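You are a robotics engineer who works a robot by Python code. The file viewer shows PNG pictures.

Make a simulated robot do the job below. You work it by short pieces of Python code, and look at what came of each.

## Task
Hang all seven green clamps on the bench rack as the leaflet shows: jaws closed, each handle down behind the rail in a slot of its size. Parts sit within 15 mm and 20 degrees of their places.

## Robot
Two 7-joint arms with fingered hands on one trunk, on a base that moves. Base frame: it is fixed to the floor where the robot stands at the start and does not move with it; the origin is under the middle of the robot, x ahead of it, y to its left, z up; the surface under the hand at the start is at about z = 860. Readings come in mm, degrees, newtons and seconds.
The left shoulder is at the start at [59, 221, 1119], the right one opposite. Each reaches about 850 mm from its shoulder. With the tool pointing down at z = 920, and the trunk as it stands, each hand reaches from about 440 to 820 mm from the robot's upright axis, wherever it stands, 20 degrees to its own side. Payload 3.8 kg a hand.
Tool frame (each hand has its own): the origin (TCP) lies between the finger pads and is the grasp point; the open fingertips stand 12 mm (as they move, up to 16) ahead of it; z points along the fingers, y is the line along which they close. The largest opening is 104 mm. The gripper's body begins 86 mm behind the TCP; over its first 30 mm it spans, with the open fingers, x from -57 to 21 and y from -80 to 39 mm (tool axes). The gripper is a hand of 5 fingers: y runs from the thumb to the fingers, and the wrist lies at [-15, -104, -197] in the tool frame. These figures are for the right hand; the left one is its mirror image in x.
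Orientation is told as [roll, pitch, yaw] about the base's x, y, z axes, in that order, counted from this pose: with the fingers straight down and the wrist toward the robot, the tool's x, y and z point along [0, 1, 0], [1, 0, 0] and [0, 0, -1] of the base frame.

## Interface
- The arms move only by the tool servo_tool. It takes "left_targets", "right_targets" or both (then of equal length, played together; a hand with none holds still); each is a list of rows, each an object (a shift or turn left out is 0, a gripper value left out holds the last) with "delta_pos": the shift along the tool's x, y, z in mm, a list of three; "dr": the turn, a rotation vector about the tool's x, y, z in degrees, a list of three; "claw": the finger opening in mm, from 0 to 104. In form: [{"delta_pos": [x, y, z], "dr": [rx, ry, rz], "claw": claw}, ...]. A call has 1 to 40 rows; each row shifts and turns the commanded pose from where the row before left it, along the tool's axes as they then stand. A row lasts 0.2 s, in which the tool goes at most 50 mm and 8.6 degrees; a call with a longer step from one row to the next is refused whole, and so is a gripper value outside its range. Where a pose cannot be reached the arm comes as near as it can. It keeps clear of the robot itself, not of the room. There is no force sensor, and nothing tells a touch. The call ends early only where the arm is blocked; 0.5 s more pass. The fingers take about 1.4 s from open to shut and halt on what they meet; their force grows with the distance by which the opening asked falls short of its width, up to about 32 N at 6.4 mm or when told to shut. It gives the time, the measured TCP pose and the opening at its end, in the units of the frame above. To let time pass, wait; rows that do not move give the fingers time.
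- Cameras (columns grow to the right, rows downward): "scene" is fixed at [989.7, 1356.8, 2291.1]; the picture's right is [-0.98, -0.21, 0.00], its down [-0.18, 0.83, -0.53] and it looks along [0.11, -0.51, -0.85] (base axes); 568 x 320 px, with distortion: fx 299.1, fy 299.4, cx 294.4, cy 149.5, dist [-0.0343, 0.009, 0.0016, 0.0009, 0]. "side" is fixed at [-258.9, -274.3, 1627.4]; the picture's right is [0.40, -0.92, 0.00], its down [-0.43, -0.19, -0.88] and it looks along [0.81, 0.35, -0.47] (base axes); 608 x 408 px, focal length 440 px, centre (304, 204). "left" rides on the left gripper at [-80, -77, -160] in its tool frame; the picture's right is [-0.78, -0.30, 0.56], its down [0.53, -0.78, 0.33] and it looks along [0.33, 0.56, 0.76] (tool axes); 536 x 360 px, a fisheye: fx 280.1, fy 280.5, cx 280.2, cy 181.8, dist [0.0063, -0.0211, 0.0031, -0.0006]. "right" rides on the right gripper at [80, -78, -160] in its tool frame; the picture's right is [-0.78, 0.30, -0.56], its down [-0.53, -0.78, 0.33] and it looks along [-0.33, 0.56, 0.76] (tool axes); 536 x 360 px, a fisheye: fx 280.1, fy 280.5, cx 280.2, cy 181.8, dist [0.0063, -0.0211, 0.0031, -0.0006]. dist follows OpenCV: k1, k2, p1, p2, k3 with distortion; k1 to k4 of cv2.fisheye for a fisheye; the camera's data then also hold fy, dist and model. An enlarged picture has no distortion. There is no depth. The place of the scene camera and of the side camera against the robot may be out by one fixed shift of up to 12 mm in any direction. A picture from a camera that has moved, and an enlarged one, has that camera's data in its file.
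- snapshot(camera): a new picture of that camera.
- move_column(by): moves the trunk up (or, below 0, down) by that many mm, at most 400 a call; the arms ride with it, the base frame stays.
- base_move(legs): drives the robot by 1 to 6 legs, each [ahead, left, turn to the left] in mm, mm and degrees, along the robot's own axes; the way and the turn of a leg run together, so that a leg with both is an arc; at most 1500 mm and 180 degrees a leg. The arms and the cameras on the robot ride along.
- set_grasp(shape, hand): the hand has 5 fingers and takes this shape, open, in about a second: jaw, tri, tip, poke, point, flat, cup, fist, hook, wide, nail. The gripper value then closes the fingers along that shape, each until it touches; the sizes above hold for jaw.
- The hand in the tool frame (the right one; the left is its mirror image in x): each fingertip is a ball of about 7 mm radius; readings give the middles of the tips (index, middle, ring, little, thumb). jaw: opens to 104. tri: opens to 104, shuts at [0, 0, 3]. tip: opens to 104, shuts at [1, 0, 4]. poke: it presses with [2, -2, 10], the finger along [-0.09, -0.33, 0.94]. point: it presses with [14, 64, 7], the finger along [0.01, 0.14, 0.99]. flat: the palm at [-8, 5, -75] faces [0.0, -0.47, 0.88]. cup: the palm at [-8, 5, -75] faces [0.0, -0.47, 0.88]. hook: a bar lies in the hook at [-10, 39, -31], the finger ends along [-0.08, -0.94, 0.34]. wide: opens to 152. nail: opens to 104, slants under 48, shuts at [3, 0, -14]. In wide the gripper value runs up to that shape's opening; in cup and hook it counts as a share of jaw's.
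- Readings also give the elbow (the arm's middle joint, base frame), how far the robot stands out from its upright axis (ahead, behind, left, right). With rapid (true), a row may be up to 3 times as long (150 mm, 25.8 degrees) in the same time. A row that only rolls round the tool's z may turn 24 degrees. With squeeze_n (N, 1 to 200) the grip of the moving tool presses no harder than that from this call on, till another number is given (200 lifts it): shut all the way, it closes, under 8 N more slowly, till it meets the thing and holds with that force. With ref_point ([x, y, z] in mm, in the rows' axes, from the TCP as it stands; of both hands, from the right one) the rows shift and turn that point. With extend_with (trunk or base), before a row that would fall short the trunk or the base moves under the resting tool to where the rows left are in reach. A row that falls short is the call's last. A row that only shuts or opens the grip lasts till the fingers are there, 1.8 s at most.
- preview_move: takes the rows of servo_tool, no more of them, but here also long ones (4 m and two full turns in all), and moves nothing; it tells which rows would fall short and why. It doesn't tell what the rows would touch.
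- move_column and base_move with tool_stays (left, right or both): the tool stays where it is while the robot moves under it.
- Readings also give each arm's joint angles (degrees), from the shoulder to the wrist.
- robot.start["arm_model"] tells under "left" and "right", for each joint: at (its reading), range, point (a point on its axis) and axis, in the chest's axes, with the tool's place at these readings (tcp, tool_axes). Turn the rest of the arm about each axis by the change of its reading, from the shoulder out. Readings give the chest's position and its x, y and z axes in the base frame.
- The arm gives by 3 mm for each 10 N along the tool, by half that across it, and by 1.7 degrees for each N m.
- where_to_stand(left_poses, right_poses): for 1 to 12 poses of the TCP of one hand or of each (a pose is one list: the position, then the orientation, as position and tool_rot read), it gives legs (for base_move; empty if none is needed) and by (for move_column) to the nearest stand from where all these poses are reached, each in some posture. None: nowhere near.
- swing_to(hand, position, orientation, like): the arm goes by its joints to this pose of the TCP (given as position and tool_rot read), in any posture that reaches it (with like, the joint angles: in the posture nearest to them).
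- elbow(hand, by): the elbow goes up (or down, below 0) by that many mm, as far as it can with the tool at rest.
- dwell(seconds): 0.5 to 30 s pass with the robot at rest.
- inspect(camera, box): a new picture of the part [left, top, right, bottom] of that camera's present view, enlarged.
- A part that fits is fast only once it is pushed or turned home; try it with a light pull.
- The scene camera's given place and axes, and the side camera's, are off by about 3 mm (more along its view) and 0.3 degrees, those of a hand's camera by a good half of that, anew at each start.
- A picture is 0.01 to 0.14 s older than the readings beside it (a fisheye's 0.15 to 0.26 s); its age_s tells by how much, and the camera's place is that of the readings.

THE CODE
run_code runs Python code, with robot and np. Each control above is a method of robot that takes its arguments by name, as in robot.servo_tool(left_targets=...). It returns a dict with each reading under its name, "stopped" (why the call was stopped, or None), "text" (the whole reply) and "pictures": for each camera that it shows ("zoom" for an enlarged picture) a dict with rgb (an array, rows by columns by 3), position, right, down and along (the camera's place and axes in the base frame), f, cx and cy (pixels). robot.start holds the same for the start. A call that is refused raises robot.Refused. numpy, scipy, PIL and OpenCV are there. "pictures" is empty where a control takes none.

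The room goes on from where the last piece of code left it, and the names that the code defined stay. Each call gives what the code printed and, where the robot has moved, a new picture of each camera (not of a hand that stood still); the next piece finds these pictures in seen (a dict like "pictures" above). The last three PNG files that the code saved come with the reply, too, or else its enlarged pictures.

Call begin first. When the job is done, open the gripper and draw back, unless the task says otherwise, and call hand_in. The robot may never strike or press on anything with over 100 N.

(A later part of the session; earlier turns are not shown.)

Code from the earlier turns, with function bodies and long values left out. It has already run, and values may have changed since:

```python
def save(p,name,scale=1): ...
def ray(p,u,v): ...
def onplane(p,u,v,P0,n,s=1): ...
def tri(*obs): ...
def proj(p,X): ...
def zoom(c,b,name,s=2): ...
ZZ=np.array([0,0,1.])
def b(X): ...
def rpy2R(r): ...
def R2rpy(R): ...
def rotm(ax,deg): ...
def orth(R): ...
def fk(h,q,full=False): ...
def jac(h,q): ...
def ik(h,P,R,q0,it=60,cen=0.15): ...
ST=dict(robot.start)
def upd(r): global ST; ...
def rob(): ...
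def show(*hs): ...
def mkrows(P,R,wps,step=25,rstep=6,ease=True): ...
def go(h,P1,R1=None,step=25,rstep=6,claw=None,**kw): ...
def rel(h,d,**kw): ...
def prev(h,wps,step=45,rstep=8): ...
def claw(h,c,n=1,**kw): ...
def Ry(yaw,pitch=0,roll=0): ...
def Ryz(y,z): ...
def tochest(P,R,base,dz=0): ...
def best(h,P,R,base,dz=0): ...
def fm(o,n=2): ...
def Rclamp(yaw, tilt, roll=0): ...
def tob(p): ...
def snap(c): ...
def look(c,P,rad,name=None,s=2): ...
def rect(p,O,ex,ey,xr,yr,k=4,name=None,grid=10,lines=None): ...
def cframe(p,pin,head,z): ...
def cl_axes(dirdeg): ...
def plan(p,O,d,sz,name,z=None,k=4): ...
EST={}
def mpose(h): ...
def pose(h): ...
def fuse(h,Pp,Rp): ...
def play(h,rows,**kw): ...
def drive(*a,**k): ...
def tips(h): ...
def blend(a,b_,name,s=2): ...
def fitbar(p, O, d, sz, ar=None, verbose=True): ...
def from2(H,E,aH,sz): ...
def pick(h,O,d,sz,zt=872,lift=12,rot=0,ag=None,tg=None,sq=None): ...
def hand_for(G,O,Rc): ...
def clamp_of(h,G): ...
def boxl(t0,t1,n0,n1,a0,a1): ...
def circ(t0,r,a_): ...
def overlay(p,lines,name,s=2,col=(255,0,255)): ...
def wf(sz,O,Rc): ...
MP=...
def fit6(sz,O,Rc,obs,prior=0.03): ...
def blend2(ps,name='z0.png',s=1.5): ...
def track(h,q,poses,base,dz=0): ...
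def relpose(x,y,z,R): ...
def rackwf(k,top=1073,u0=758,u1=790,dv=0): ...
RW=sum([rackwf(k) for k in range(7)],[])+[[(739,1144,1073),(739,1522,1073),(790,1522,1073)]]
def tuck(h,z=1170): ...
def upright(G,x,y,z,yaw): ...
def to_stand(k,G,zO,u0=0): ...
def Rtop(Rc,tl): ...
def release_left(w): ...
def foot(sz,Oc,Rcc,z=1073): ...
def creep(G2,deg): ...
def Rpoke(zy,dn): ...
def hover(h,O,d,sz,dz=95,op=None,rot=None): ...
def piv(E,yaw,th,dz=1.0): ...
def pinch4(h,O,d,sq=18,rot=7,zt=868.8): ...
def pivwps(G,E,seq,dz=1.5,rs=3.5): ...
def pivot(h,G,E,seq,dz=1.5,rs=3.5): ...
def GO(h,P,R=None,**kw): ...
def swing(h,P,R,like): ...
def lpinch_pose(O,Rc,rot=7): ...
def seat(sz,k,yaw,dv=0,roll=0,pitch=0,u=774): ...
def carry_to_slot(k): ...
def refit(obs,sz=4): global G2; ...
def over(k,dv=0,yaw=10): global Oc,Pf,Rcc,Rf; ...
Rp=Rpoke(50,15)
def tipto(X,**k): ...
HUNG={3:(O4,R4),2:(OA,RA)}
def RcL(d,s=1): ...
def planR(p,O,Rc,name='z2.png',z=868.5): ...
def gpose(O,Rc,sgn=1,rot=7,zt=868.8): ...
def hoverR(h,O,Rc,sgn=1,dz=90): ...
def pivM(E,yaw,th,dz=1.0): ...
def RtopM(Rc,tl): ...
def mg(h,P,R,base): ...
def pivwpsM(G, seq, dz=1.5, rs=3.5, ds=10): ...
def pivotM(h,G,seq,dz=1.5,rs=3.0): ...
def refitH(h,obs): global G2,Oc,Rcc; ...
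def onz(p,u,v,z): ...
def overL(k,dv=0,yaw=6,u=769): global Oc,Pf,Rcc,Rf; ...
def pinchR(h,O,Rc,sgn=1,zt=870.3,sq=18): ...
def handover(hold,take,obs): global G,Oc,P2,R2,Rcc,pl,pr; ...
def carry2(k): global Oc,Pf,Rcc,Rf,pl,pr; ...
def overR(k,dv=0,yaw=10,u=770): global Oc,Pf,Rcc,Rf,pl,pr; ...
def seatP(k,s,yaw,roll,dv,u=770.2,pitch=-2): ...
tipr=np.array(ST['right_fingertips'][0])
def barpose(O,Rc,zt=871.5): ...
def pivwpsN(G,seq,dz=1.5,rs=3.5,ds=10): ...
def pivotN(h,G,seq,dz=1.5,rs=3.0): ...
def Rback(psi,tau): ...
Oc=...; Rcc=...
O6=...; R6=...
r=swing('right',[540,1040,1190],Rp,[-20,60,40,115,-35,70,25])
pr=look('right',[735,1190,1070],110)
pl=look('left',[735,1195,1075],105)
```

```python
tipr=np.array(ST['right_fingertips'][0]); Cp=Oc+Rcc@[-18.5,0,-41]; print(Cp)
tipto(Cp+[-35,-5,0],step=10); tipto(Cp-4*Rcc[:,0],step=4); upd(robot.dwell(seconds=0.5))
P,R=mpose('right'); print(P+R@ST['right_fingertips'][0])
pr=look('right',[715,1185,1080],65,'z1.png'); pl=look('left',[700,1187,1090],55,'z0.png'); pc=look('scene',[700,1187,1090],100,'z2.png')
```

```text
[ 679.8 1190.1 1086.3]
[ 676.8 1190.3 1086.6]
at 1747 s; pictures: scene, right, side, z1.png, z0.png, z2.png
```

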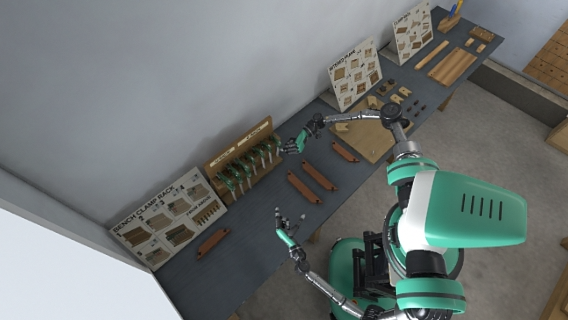

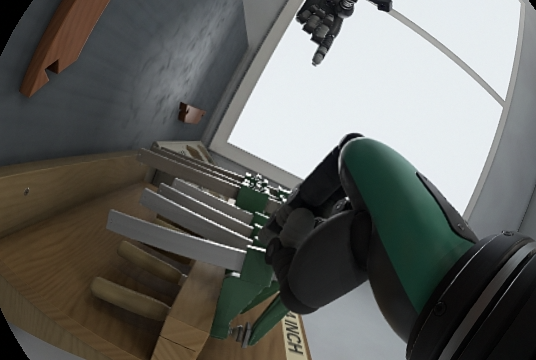

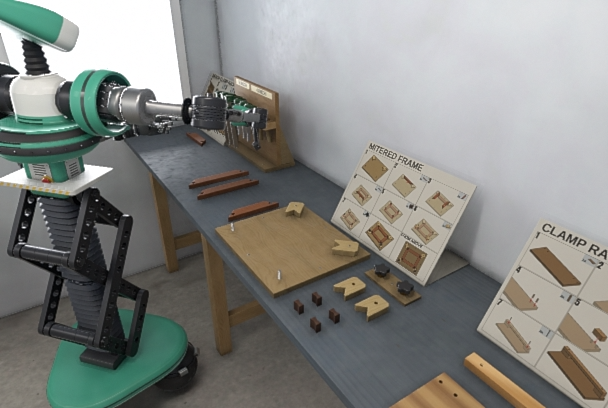

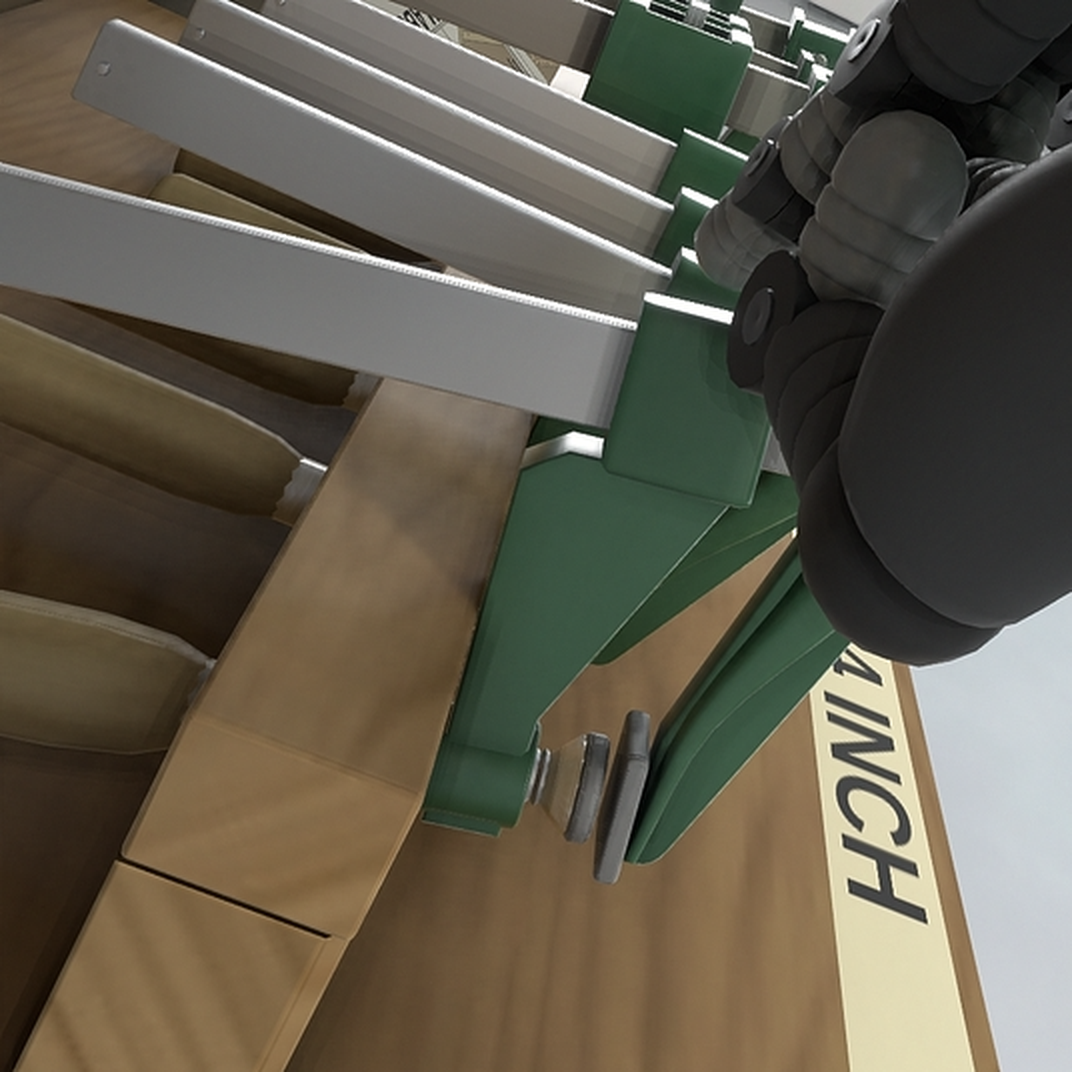

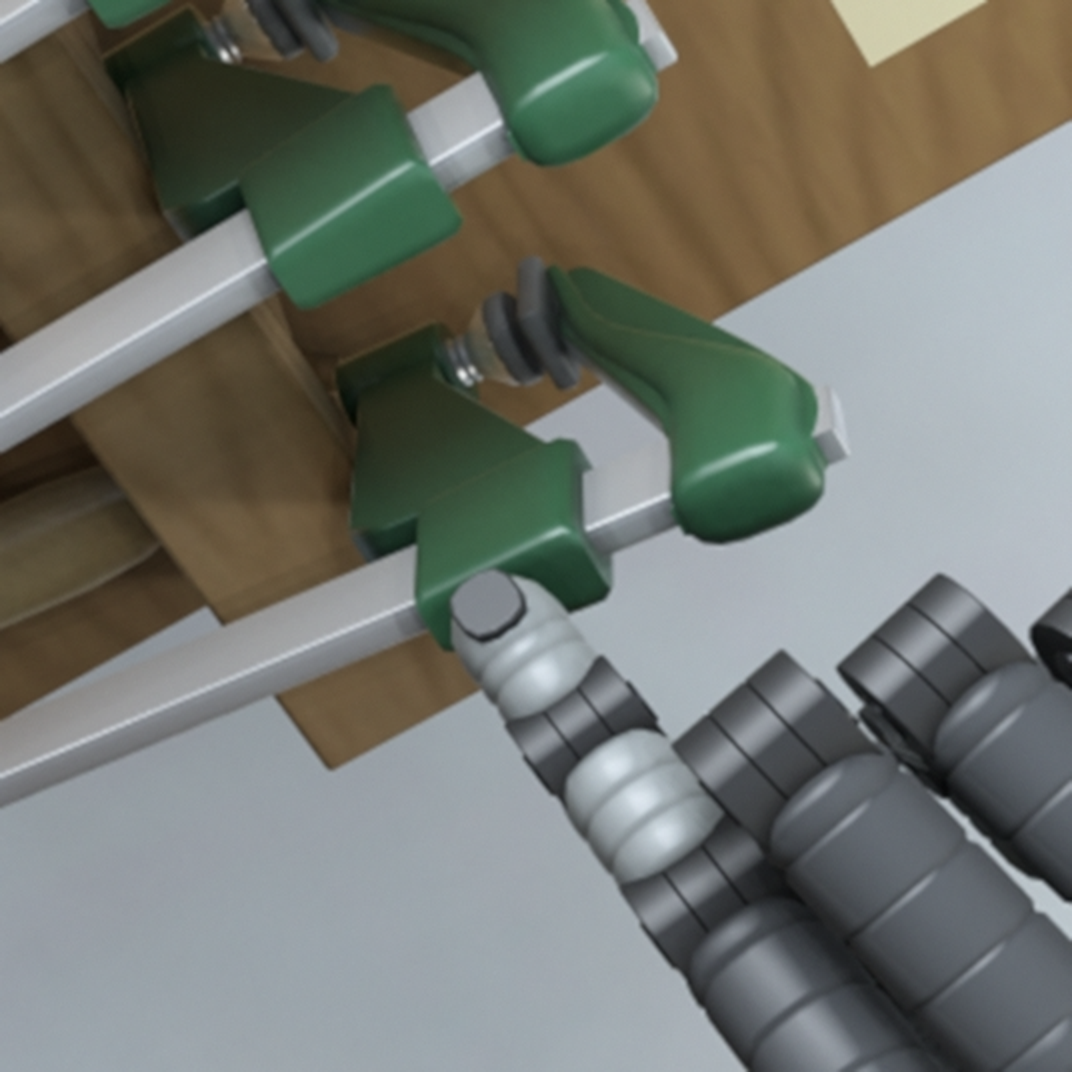

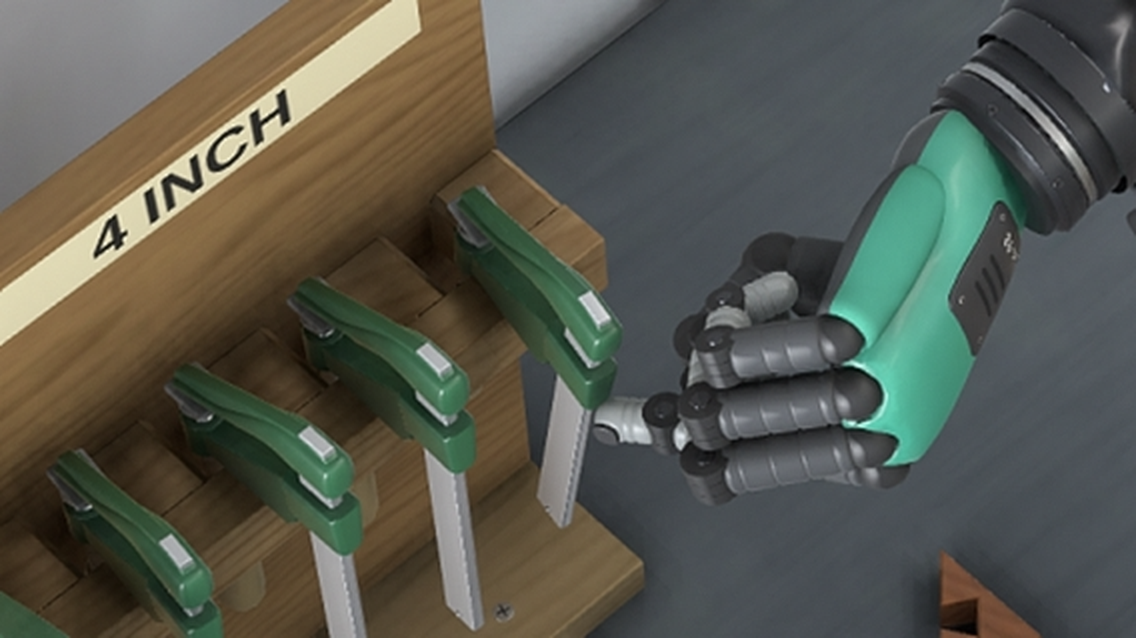

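```python
tipto([680,1189.5,1087.5],step=1.5); tipto([688,1186,1092],step=1.2); upd(robot.dwell(seconds=0.7))
P,R=mpose('right'); print(P+R@ST['right_fingertips'][0], ST['right_fingertips'][0])
pr=look('right',[735,1185,1060],110,'z1.png'); pl=look('left',[735,1195,1075],105,'z0.png'); pc=look('scene',[720,1187,1090],100,'z2.png')
```

```text
[ 686.9 1187.1 1093.1] [2.4, 0.4, 2.4]
at 1751 s; pictures: scene, right, side, z1.png, z0.png, z2.png
```

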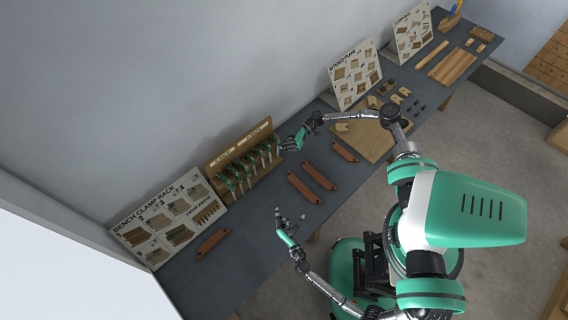

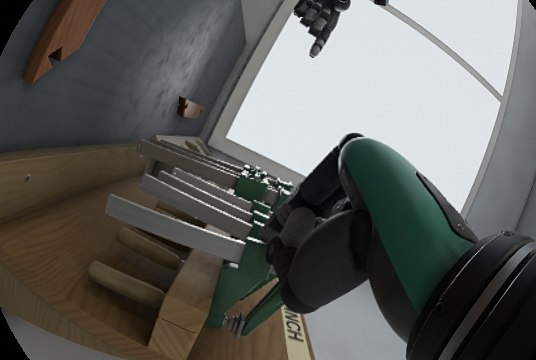

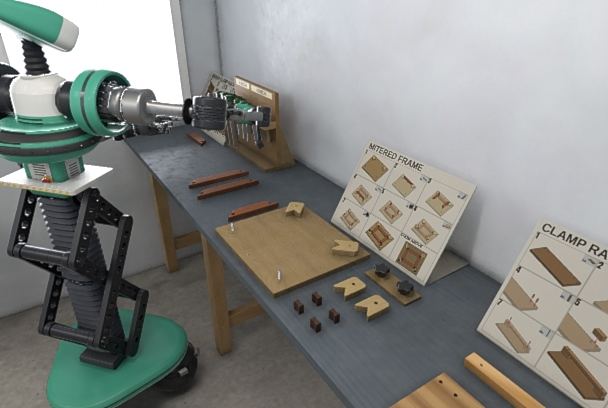

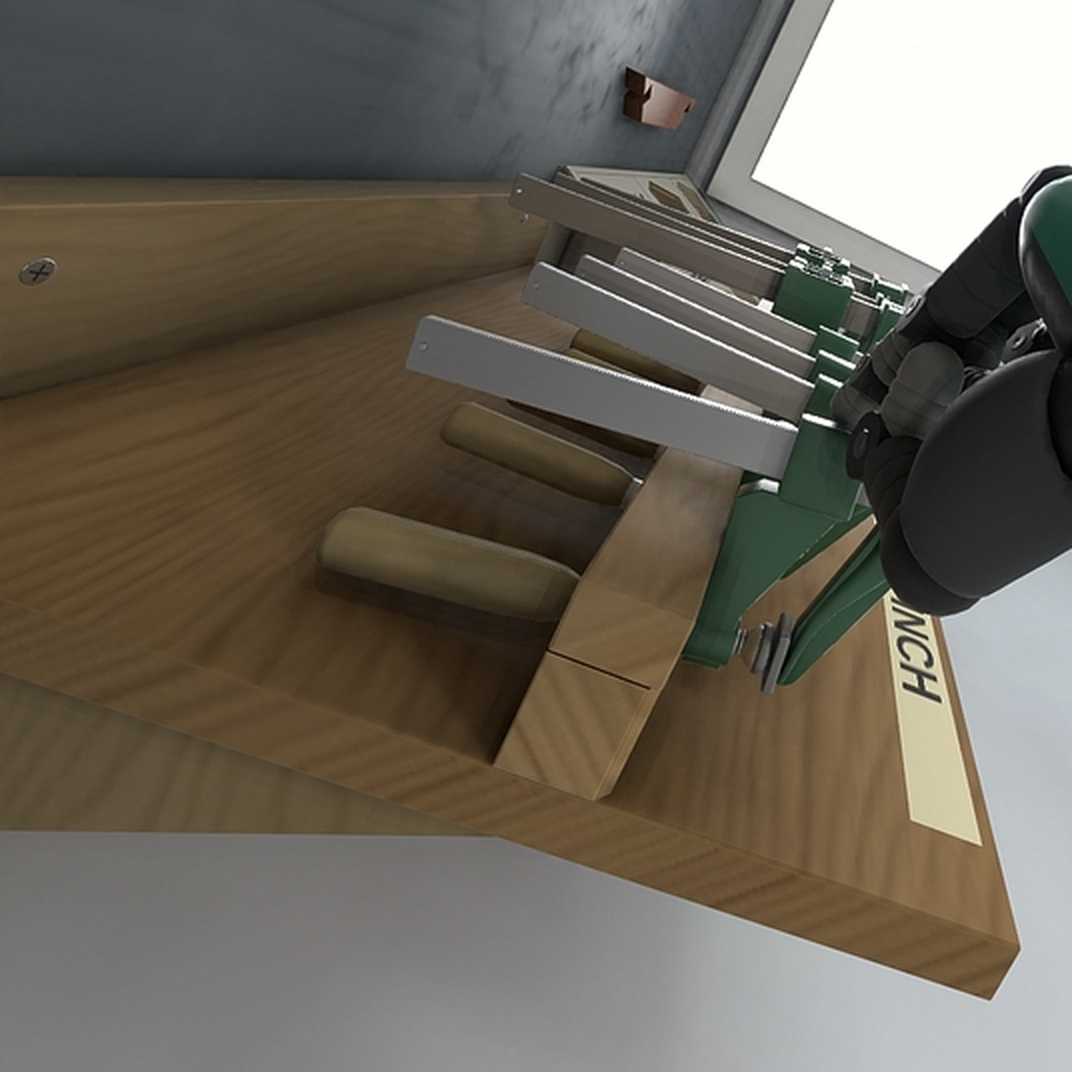

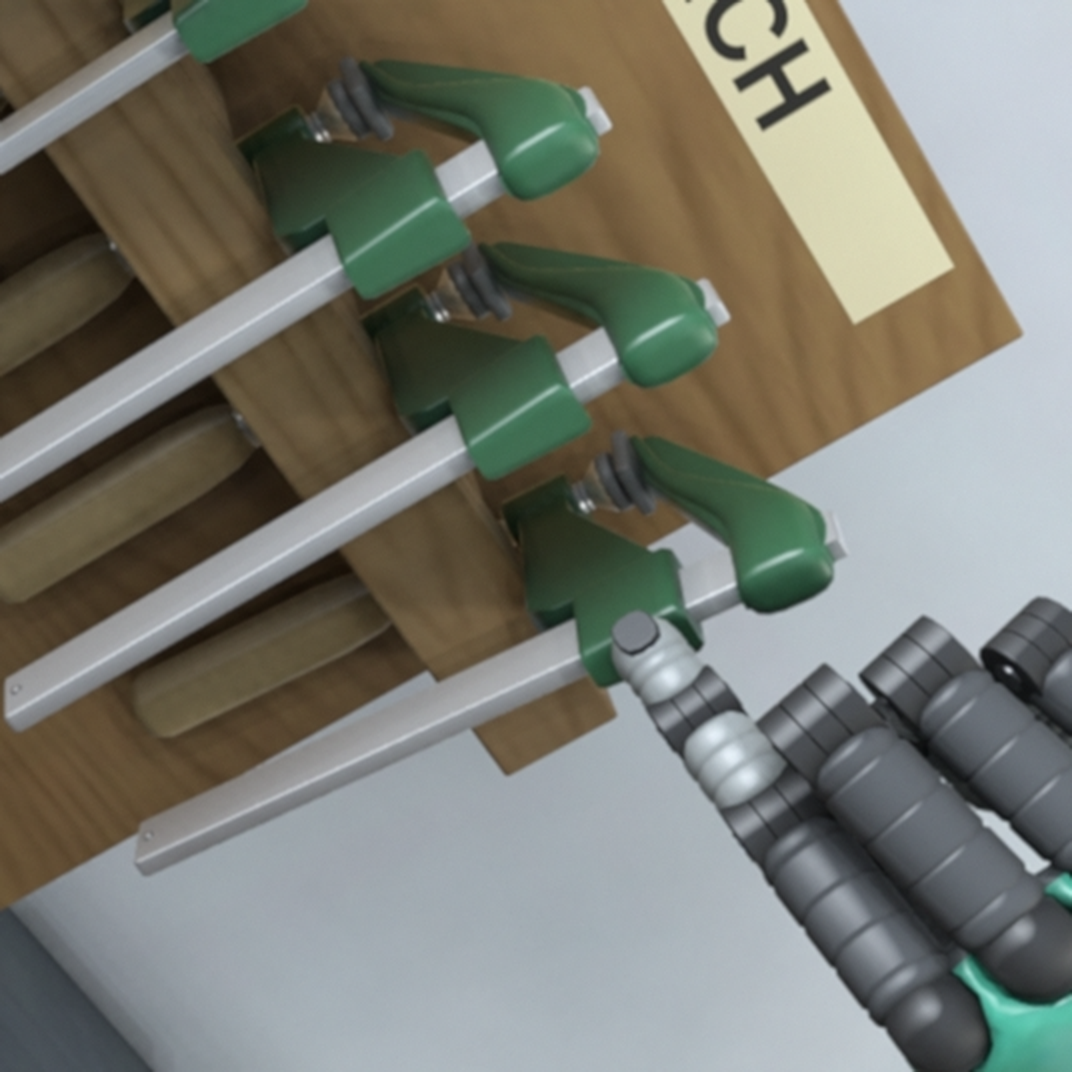

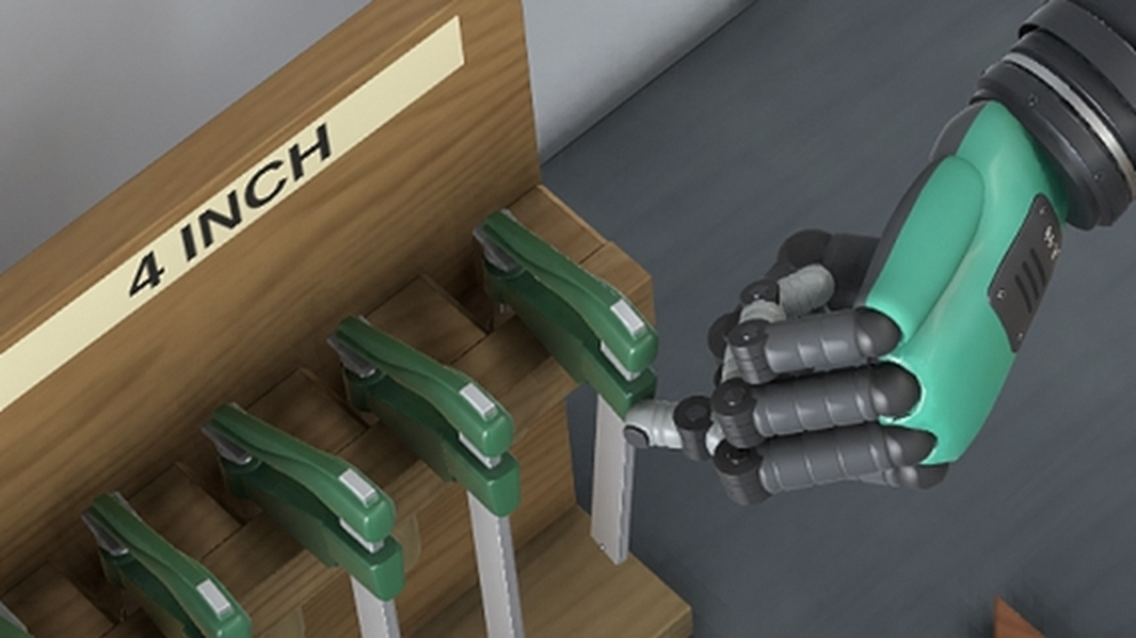

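```python
tipto([695.5,1184.5,1097],step=1.2); upd(robot.dwell(seconds=0.7))
P,R=mpose('right'); print(P+R@ST['right_fingertips'][0], ST['right_fingertips'][0])
tipto([688,1184.5,1097],step=1.5); tipto([640,1150,1105],step=10); upd(robot.dwell(seconds=0.7))
pr=look('right',[735,1185,1060],110,'z1.png'); pl=look('left',[735,1195,1075],105,'z0.png'); pc=look('scene',[720,1187,1090],100,'z2.png')
```

```text
[ 693.5 1186.3 1096.5] [1.3, -0.1, 3.4]
at 1759 s; pictures: scene, right, side, z1.png, z0.png, z2.png
```

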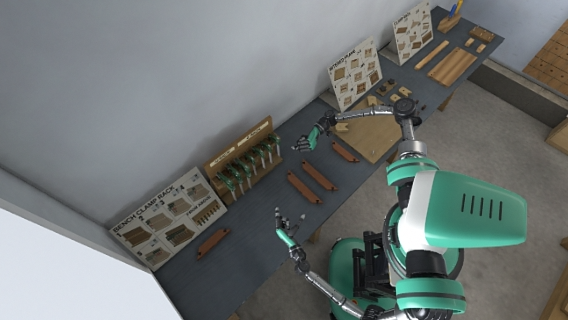

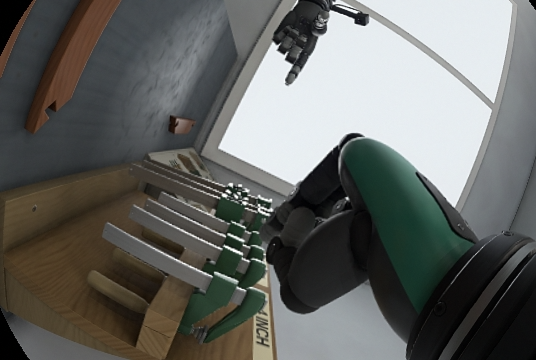

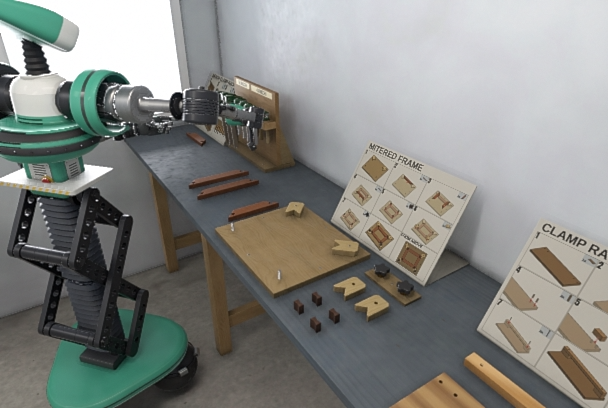

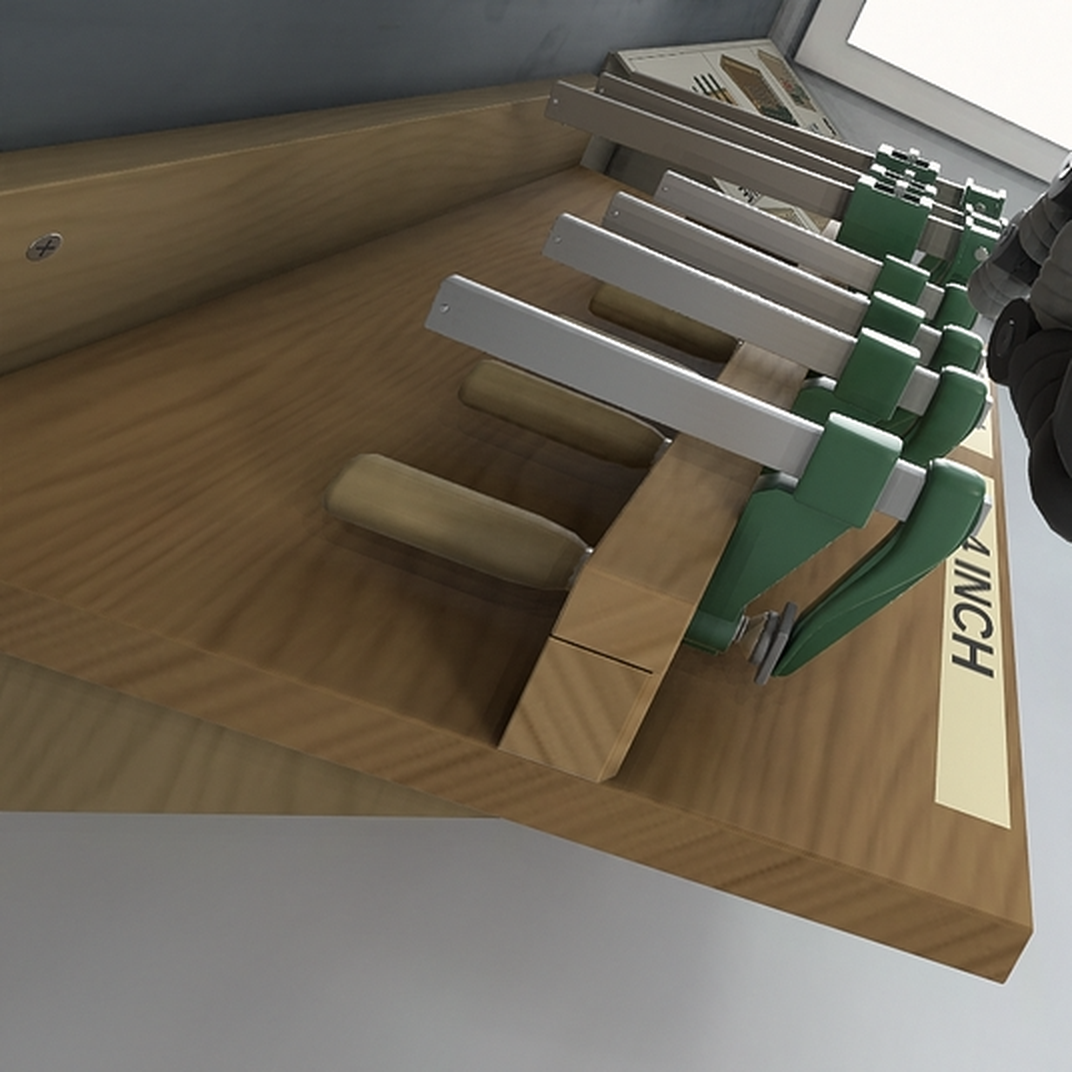

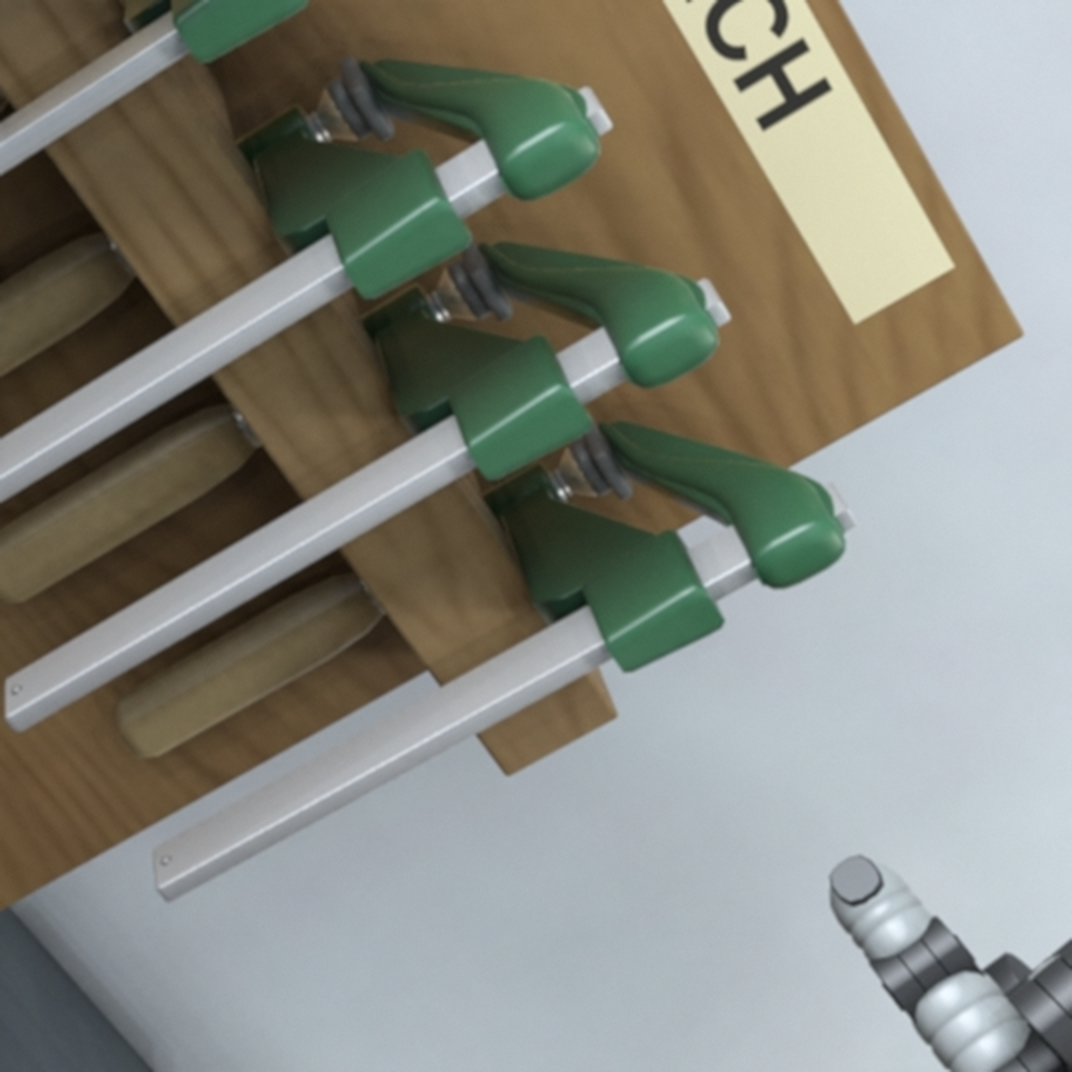

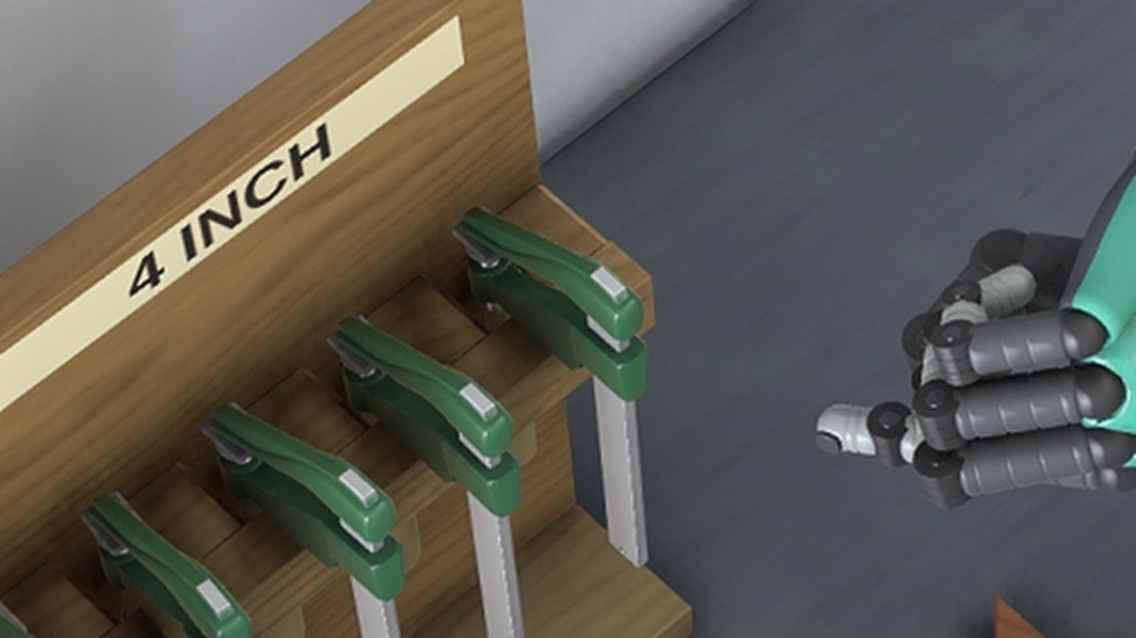

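```python
O7,R7=fit6(4,np.array([711,1180,1137.]),np.eye(3),[(pl,'pin+',166,860),(pl,'top',844,505),(pl,'hend',136,733),(pl,'pad',600,462),(pr,'pin-',445,309),(pr,'top',986,521),(pr,'hend',343,479),(pr,'pad',767,643)],prior=0.005)
print('nut',O7+R7@[57.5,0,-62])
O6,R6=fit6(4,*HUNG[5],[(pl,'pin+',16,689),(pl,'top',718,300),(pl,'hend',-2,573),(pl,'pad',483,280),(pr,'pin-',557,240),(pr,'hend',470,382),(pr,'top',989,412)],prior=0.005)
print('nut',O6+R6@[57.5,0,-62])
HUNG[6]=(O7,R7); HUNG[5]=(O6,R6)
overlay(pr,wf(4,O7,R7)+wf(4,O6,R6),'z1.png'); overlay(pl,wf(4,O7,R7)+wf(4,O6,R6)+wf(4,*HUNG[4]),'z0.png')
```

```text
O [ 711.4 1177.4 1137.1] rpy [ 0.4 -0.4 -0.6] res [2.  1.3 1.8 1.9 1.1 1.3 2.5 1.1]
nut [ 769.3 1177.2 1075.5]
O [ 706.4 1233.7 1136.9] rpy [-0.1 -1.2 -1.1] res [1.9 1.  0.7 1.3 0.8 1.8 1.5]
nut [ 765.2 1232.5 1076.1]
at 1759 s; pictures: z1.png, z0.png
```

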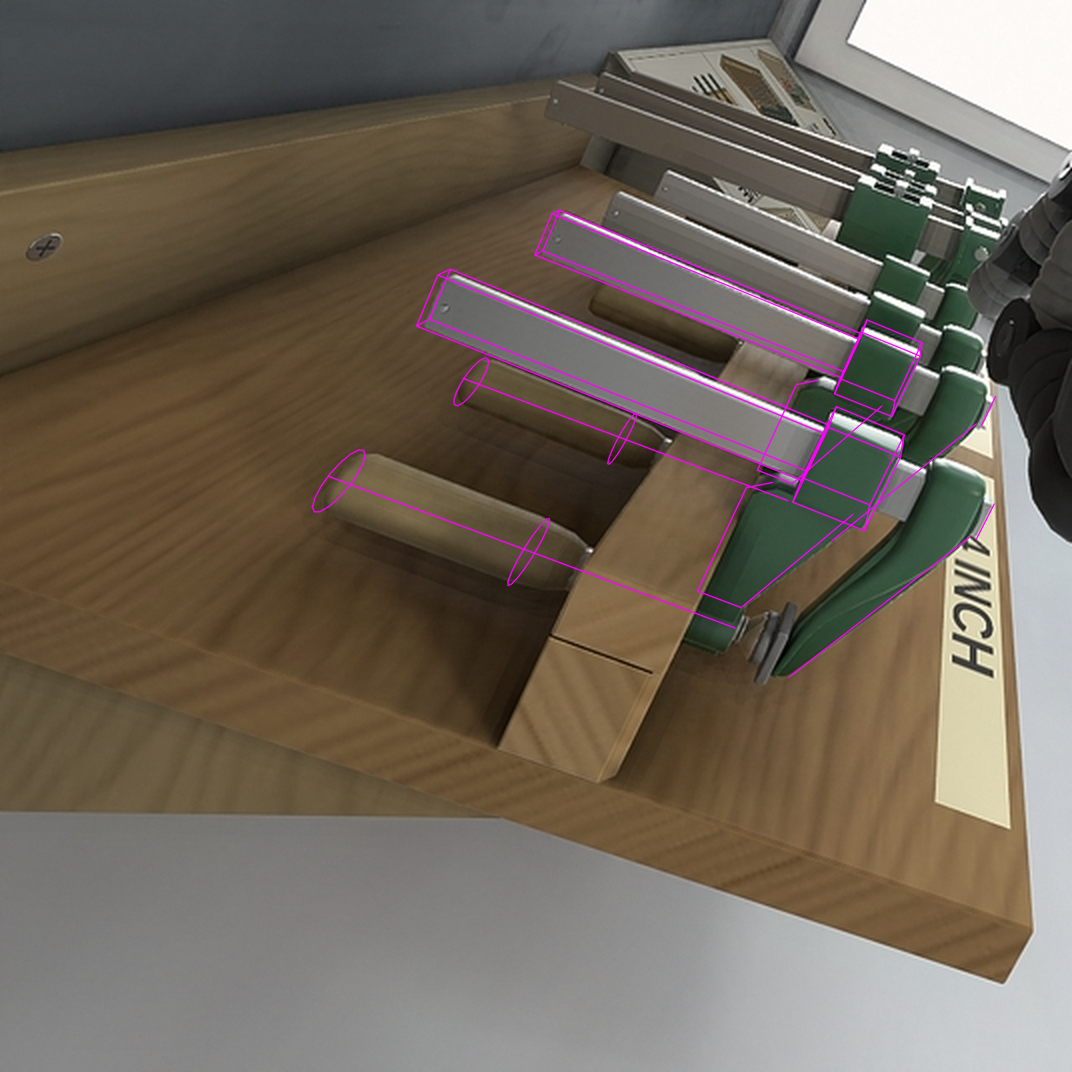

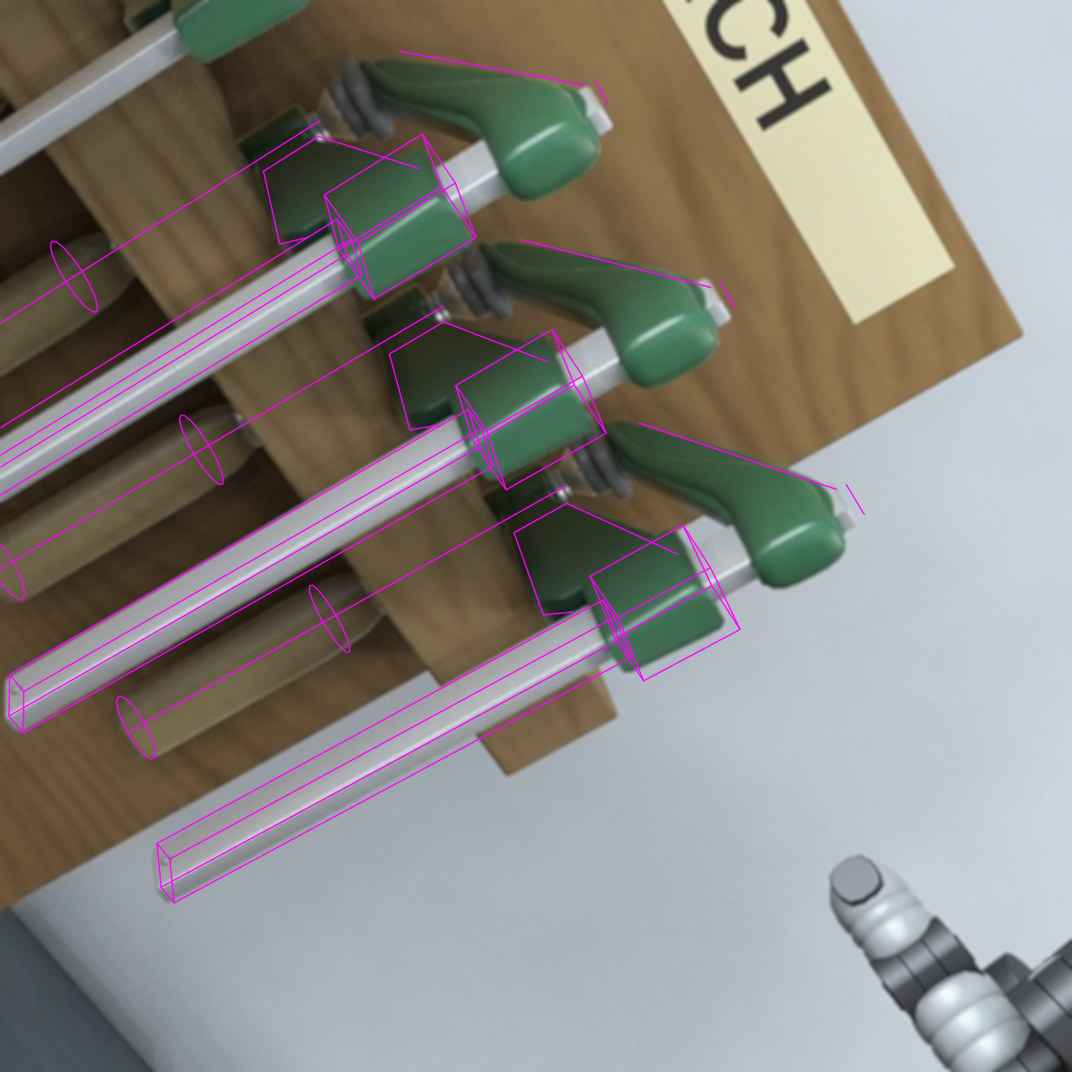

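```python
print(MP[6])
for k in (2,3,4,5,6):
    O,Rr=HUNG[k]; print(k,O, O+Rr@([MP[6]['hc'][0],0,-75] if k<3 else [57.5,0,-62]))
Rq=rotm(ZZ,-22)@Rp
ENVP=[[6,-55,-60],[6,-30,-40],[-58,-20,-88],[-8,41,-25],[-25,41,-32],[-40,35,-45],[80,-78,-160],[-15,-104,-197]]
print([(Rq@x).round() for x in ENVP])
P,R=pose('right'); tipr=np.array(ST['right_fingertips'][0])
Wp=[(np.array(x)-Rq@tipr,Rq) for x in ([640,1180,1097],[660,1233.5,1096],[694,1233.5,1096],[660,1233.5,1096],[660,1281.4,1096],[694,1281.4,1096])]
print(robot.preview_move(right_targets=mkrows(P,R,Wp,30,6))['text'])
```

```text
{'riv-': (0, -7, -11.5), 'riv+': (0, 7, -11.5), 'pin-': (0, -3.5, -238), 'pin+': (0, 3.5, -238), 'top': (0, 0, 2), 'bil-': (20.5, -10, -85), 'bil+': (20.5, 10, -85), 'bol-': (-16, -10, -85), 'bol+': (-16, 10, -85), 'biu-': (20.5, -10, -45), 'bou-': (-16, -10, -45), 'hend': (71, 0, -186), 'fer': (71, 0, -106), 'tab': (-20, 0, -63), 'tip': (82, 0, -33), 'hc': (71, 0, -181), 'pad': (72, 0, -40)}
2 [ 692.3 1381.6 1141.5] [ 769.5 1380.8 1073. ]
3 [ 710.7 1333.3 1136.7] [ 769.5 1325.7 1076.4]
4 [ 707.8 1281.4 1136.6] [ 766.9 1281.8 1076.2]
5 [ 706.4 1233.7 1136.9] [ 765.2 1232.5 1076.1]
6 [ 711.4 1177.4 1137.1] [ 769.3 1177.2 1075.5]
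[array([-27., -76.,  10.]), array([-21., -45.,   5.]), array([-52., -51.,  79.]), array([-39.,  26.,  14.]), array([-41.,  25.,  32.]), array([-46.,  15.,  50.]), array([-118., -151.,  -36.]), array([-116., -179.,   65.])]
every row is in reach
right fingertips at the last pose, as now bent (base frame): [[1281.0, 694.0, 1096.0], [1235.0, 693.0, 1121.0], [1232.0, 691.0, 1139.0], [1228.0, 689.0, 1152.0], [1237.0, 694.0, 1105.0]]
at 1759 s; pictures: scene, side
```

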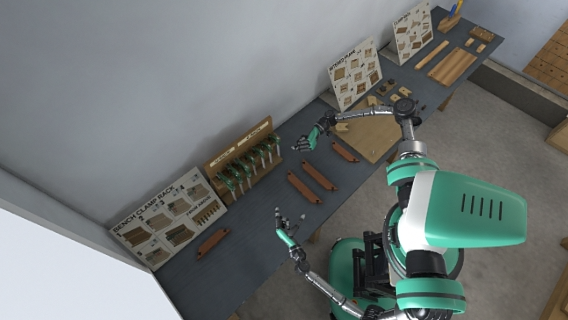

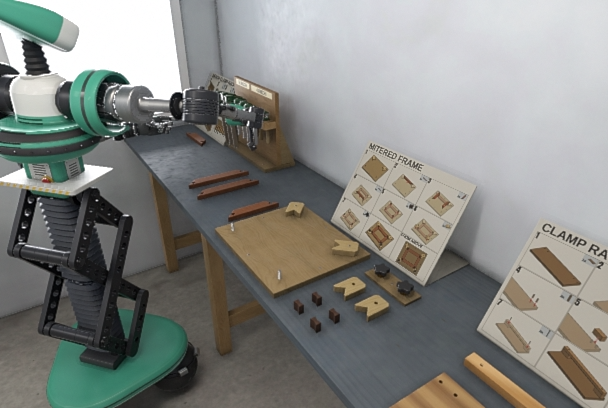

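```python
tipr=np.array([2.0,-0.3,2.8])
def tq(X,**k): GO('right',np.array(X,float)-Rq@tipr,Rq,**k)
tq([640,1180,1097],step=10,rstep=4); tq([660,1232.7,1096],step=10); tq([683,1232.7,1096],step=4); upd(robot.dwell(seconds=0.5))
pc=look('scene',[710,1232,1090],90,'z2.png')
tq([694,1232.7,1096.3],step=1.3); upd(robot.dwell(seconds=0.6))
P,R=mpose('right'); print(P+R@ST['right_fingertips'][0], ST['right_fingertips'][0])
tq([686,1232.7,1096.3],step=2); tq([655,1232,1097],step=8); upd(robot.dwell(seconds=0.5))
pr=look('right',[735,1235,1060],110); overlay(pr,wf(4,O7,R7)+wf(4,O6,R6)+wf(4,*HUNG[4]),'z1.png')
pl=look('left',[735,1235,1065],115); overlay(pl,wf(4,O7,R7)+wf(4,O6,R6)+wf(4,*HUNG[4]),'z0.png')
```

```text
[ 694.3 1233.3 1097.4] [1.5, 0.3, 3.2]
at 1772 s; pictures: scene, right, side, z2.png, z1.png, z0.png
```

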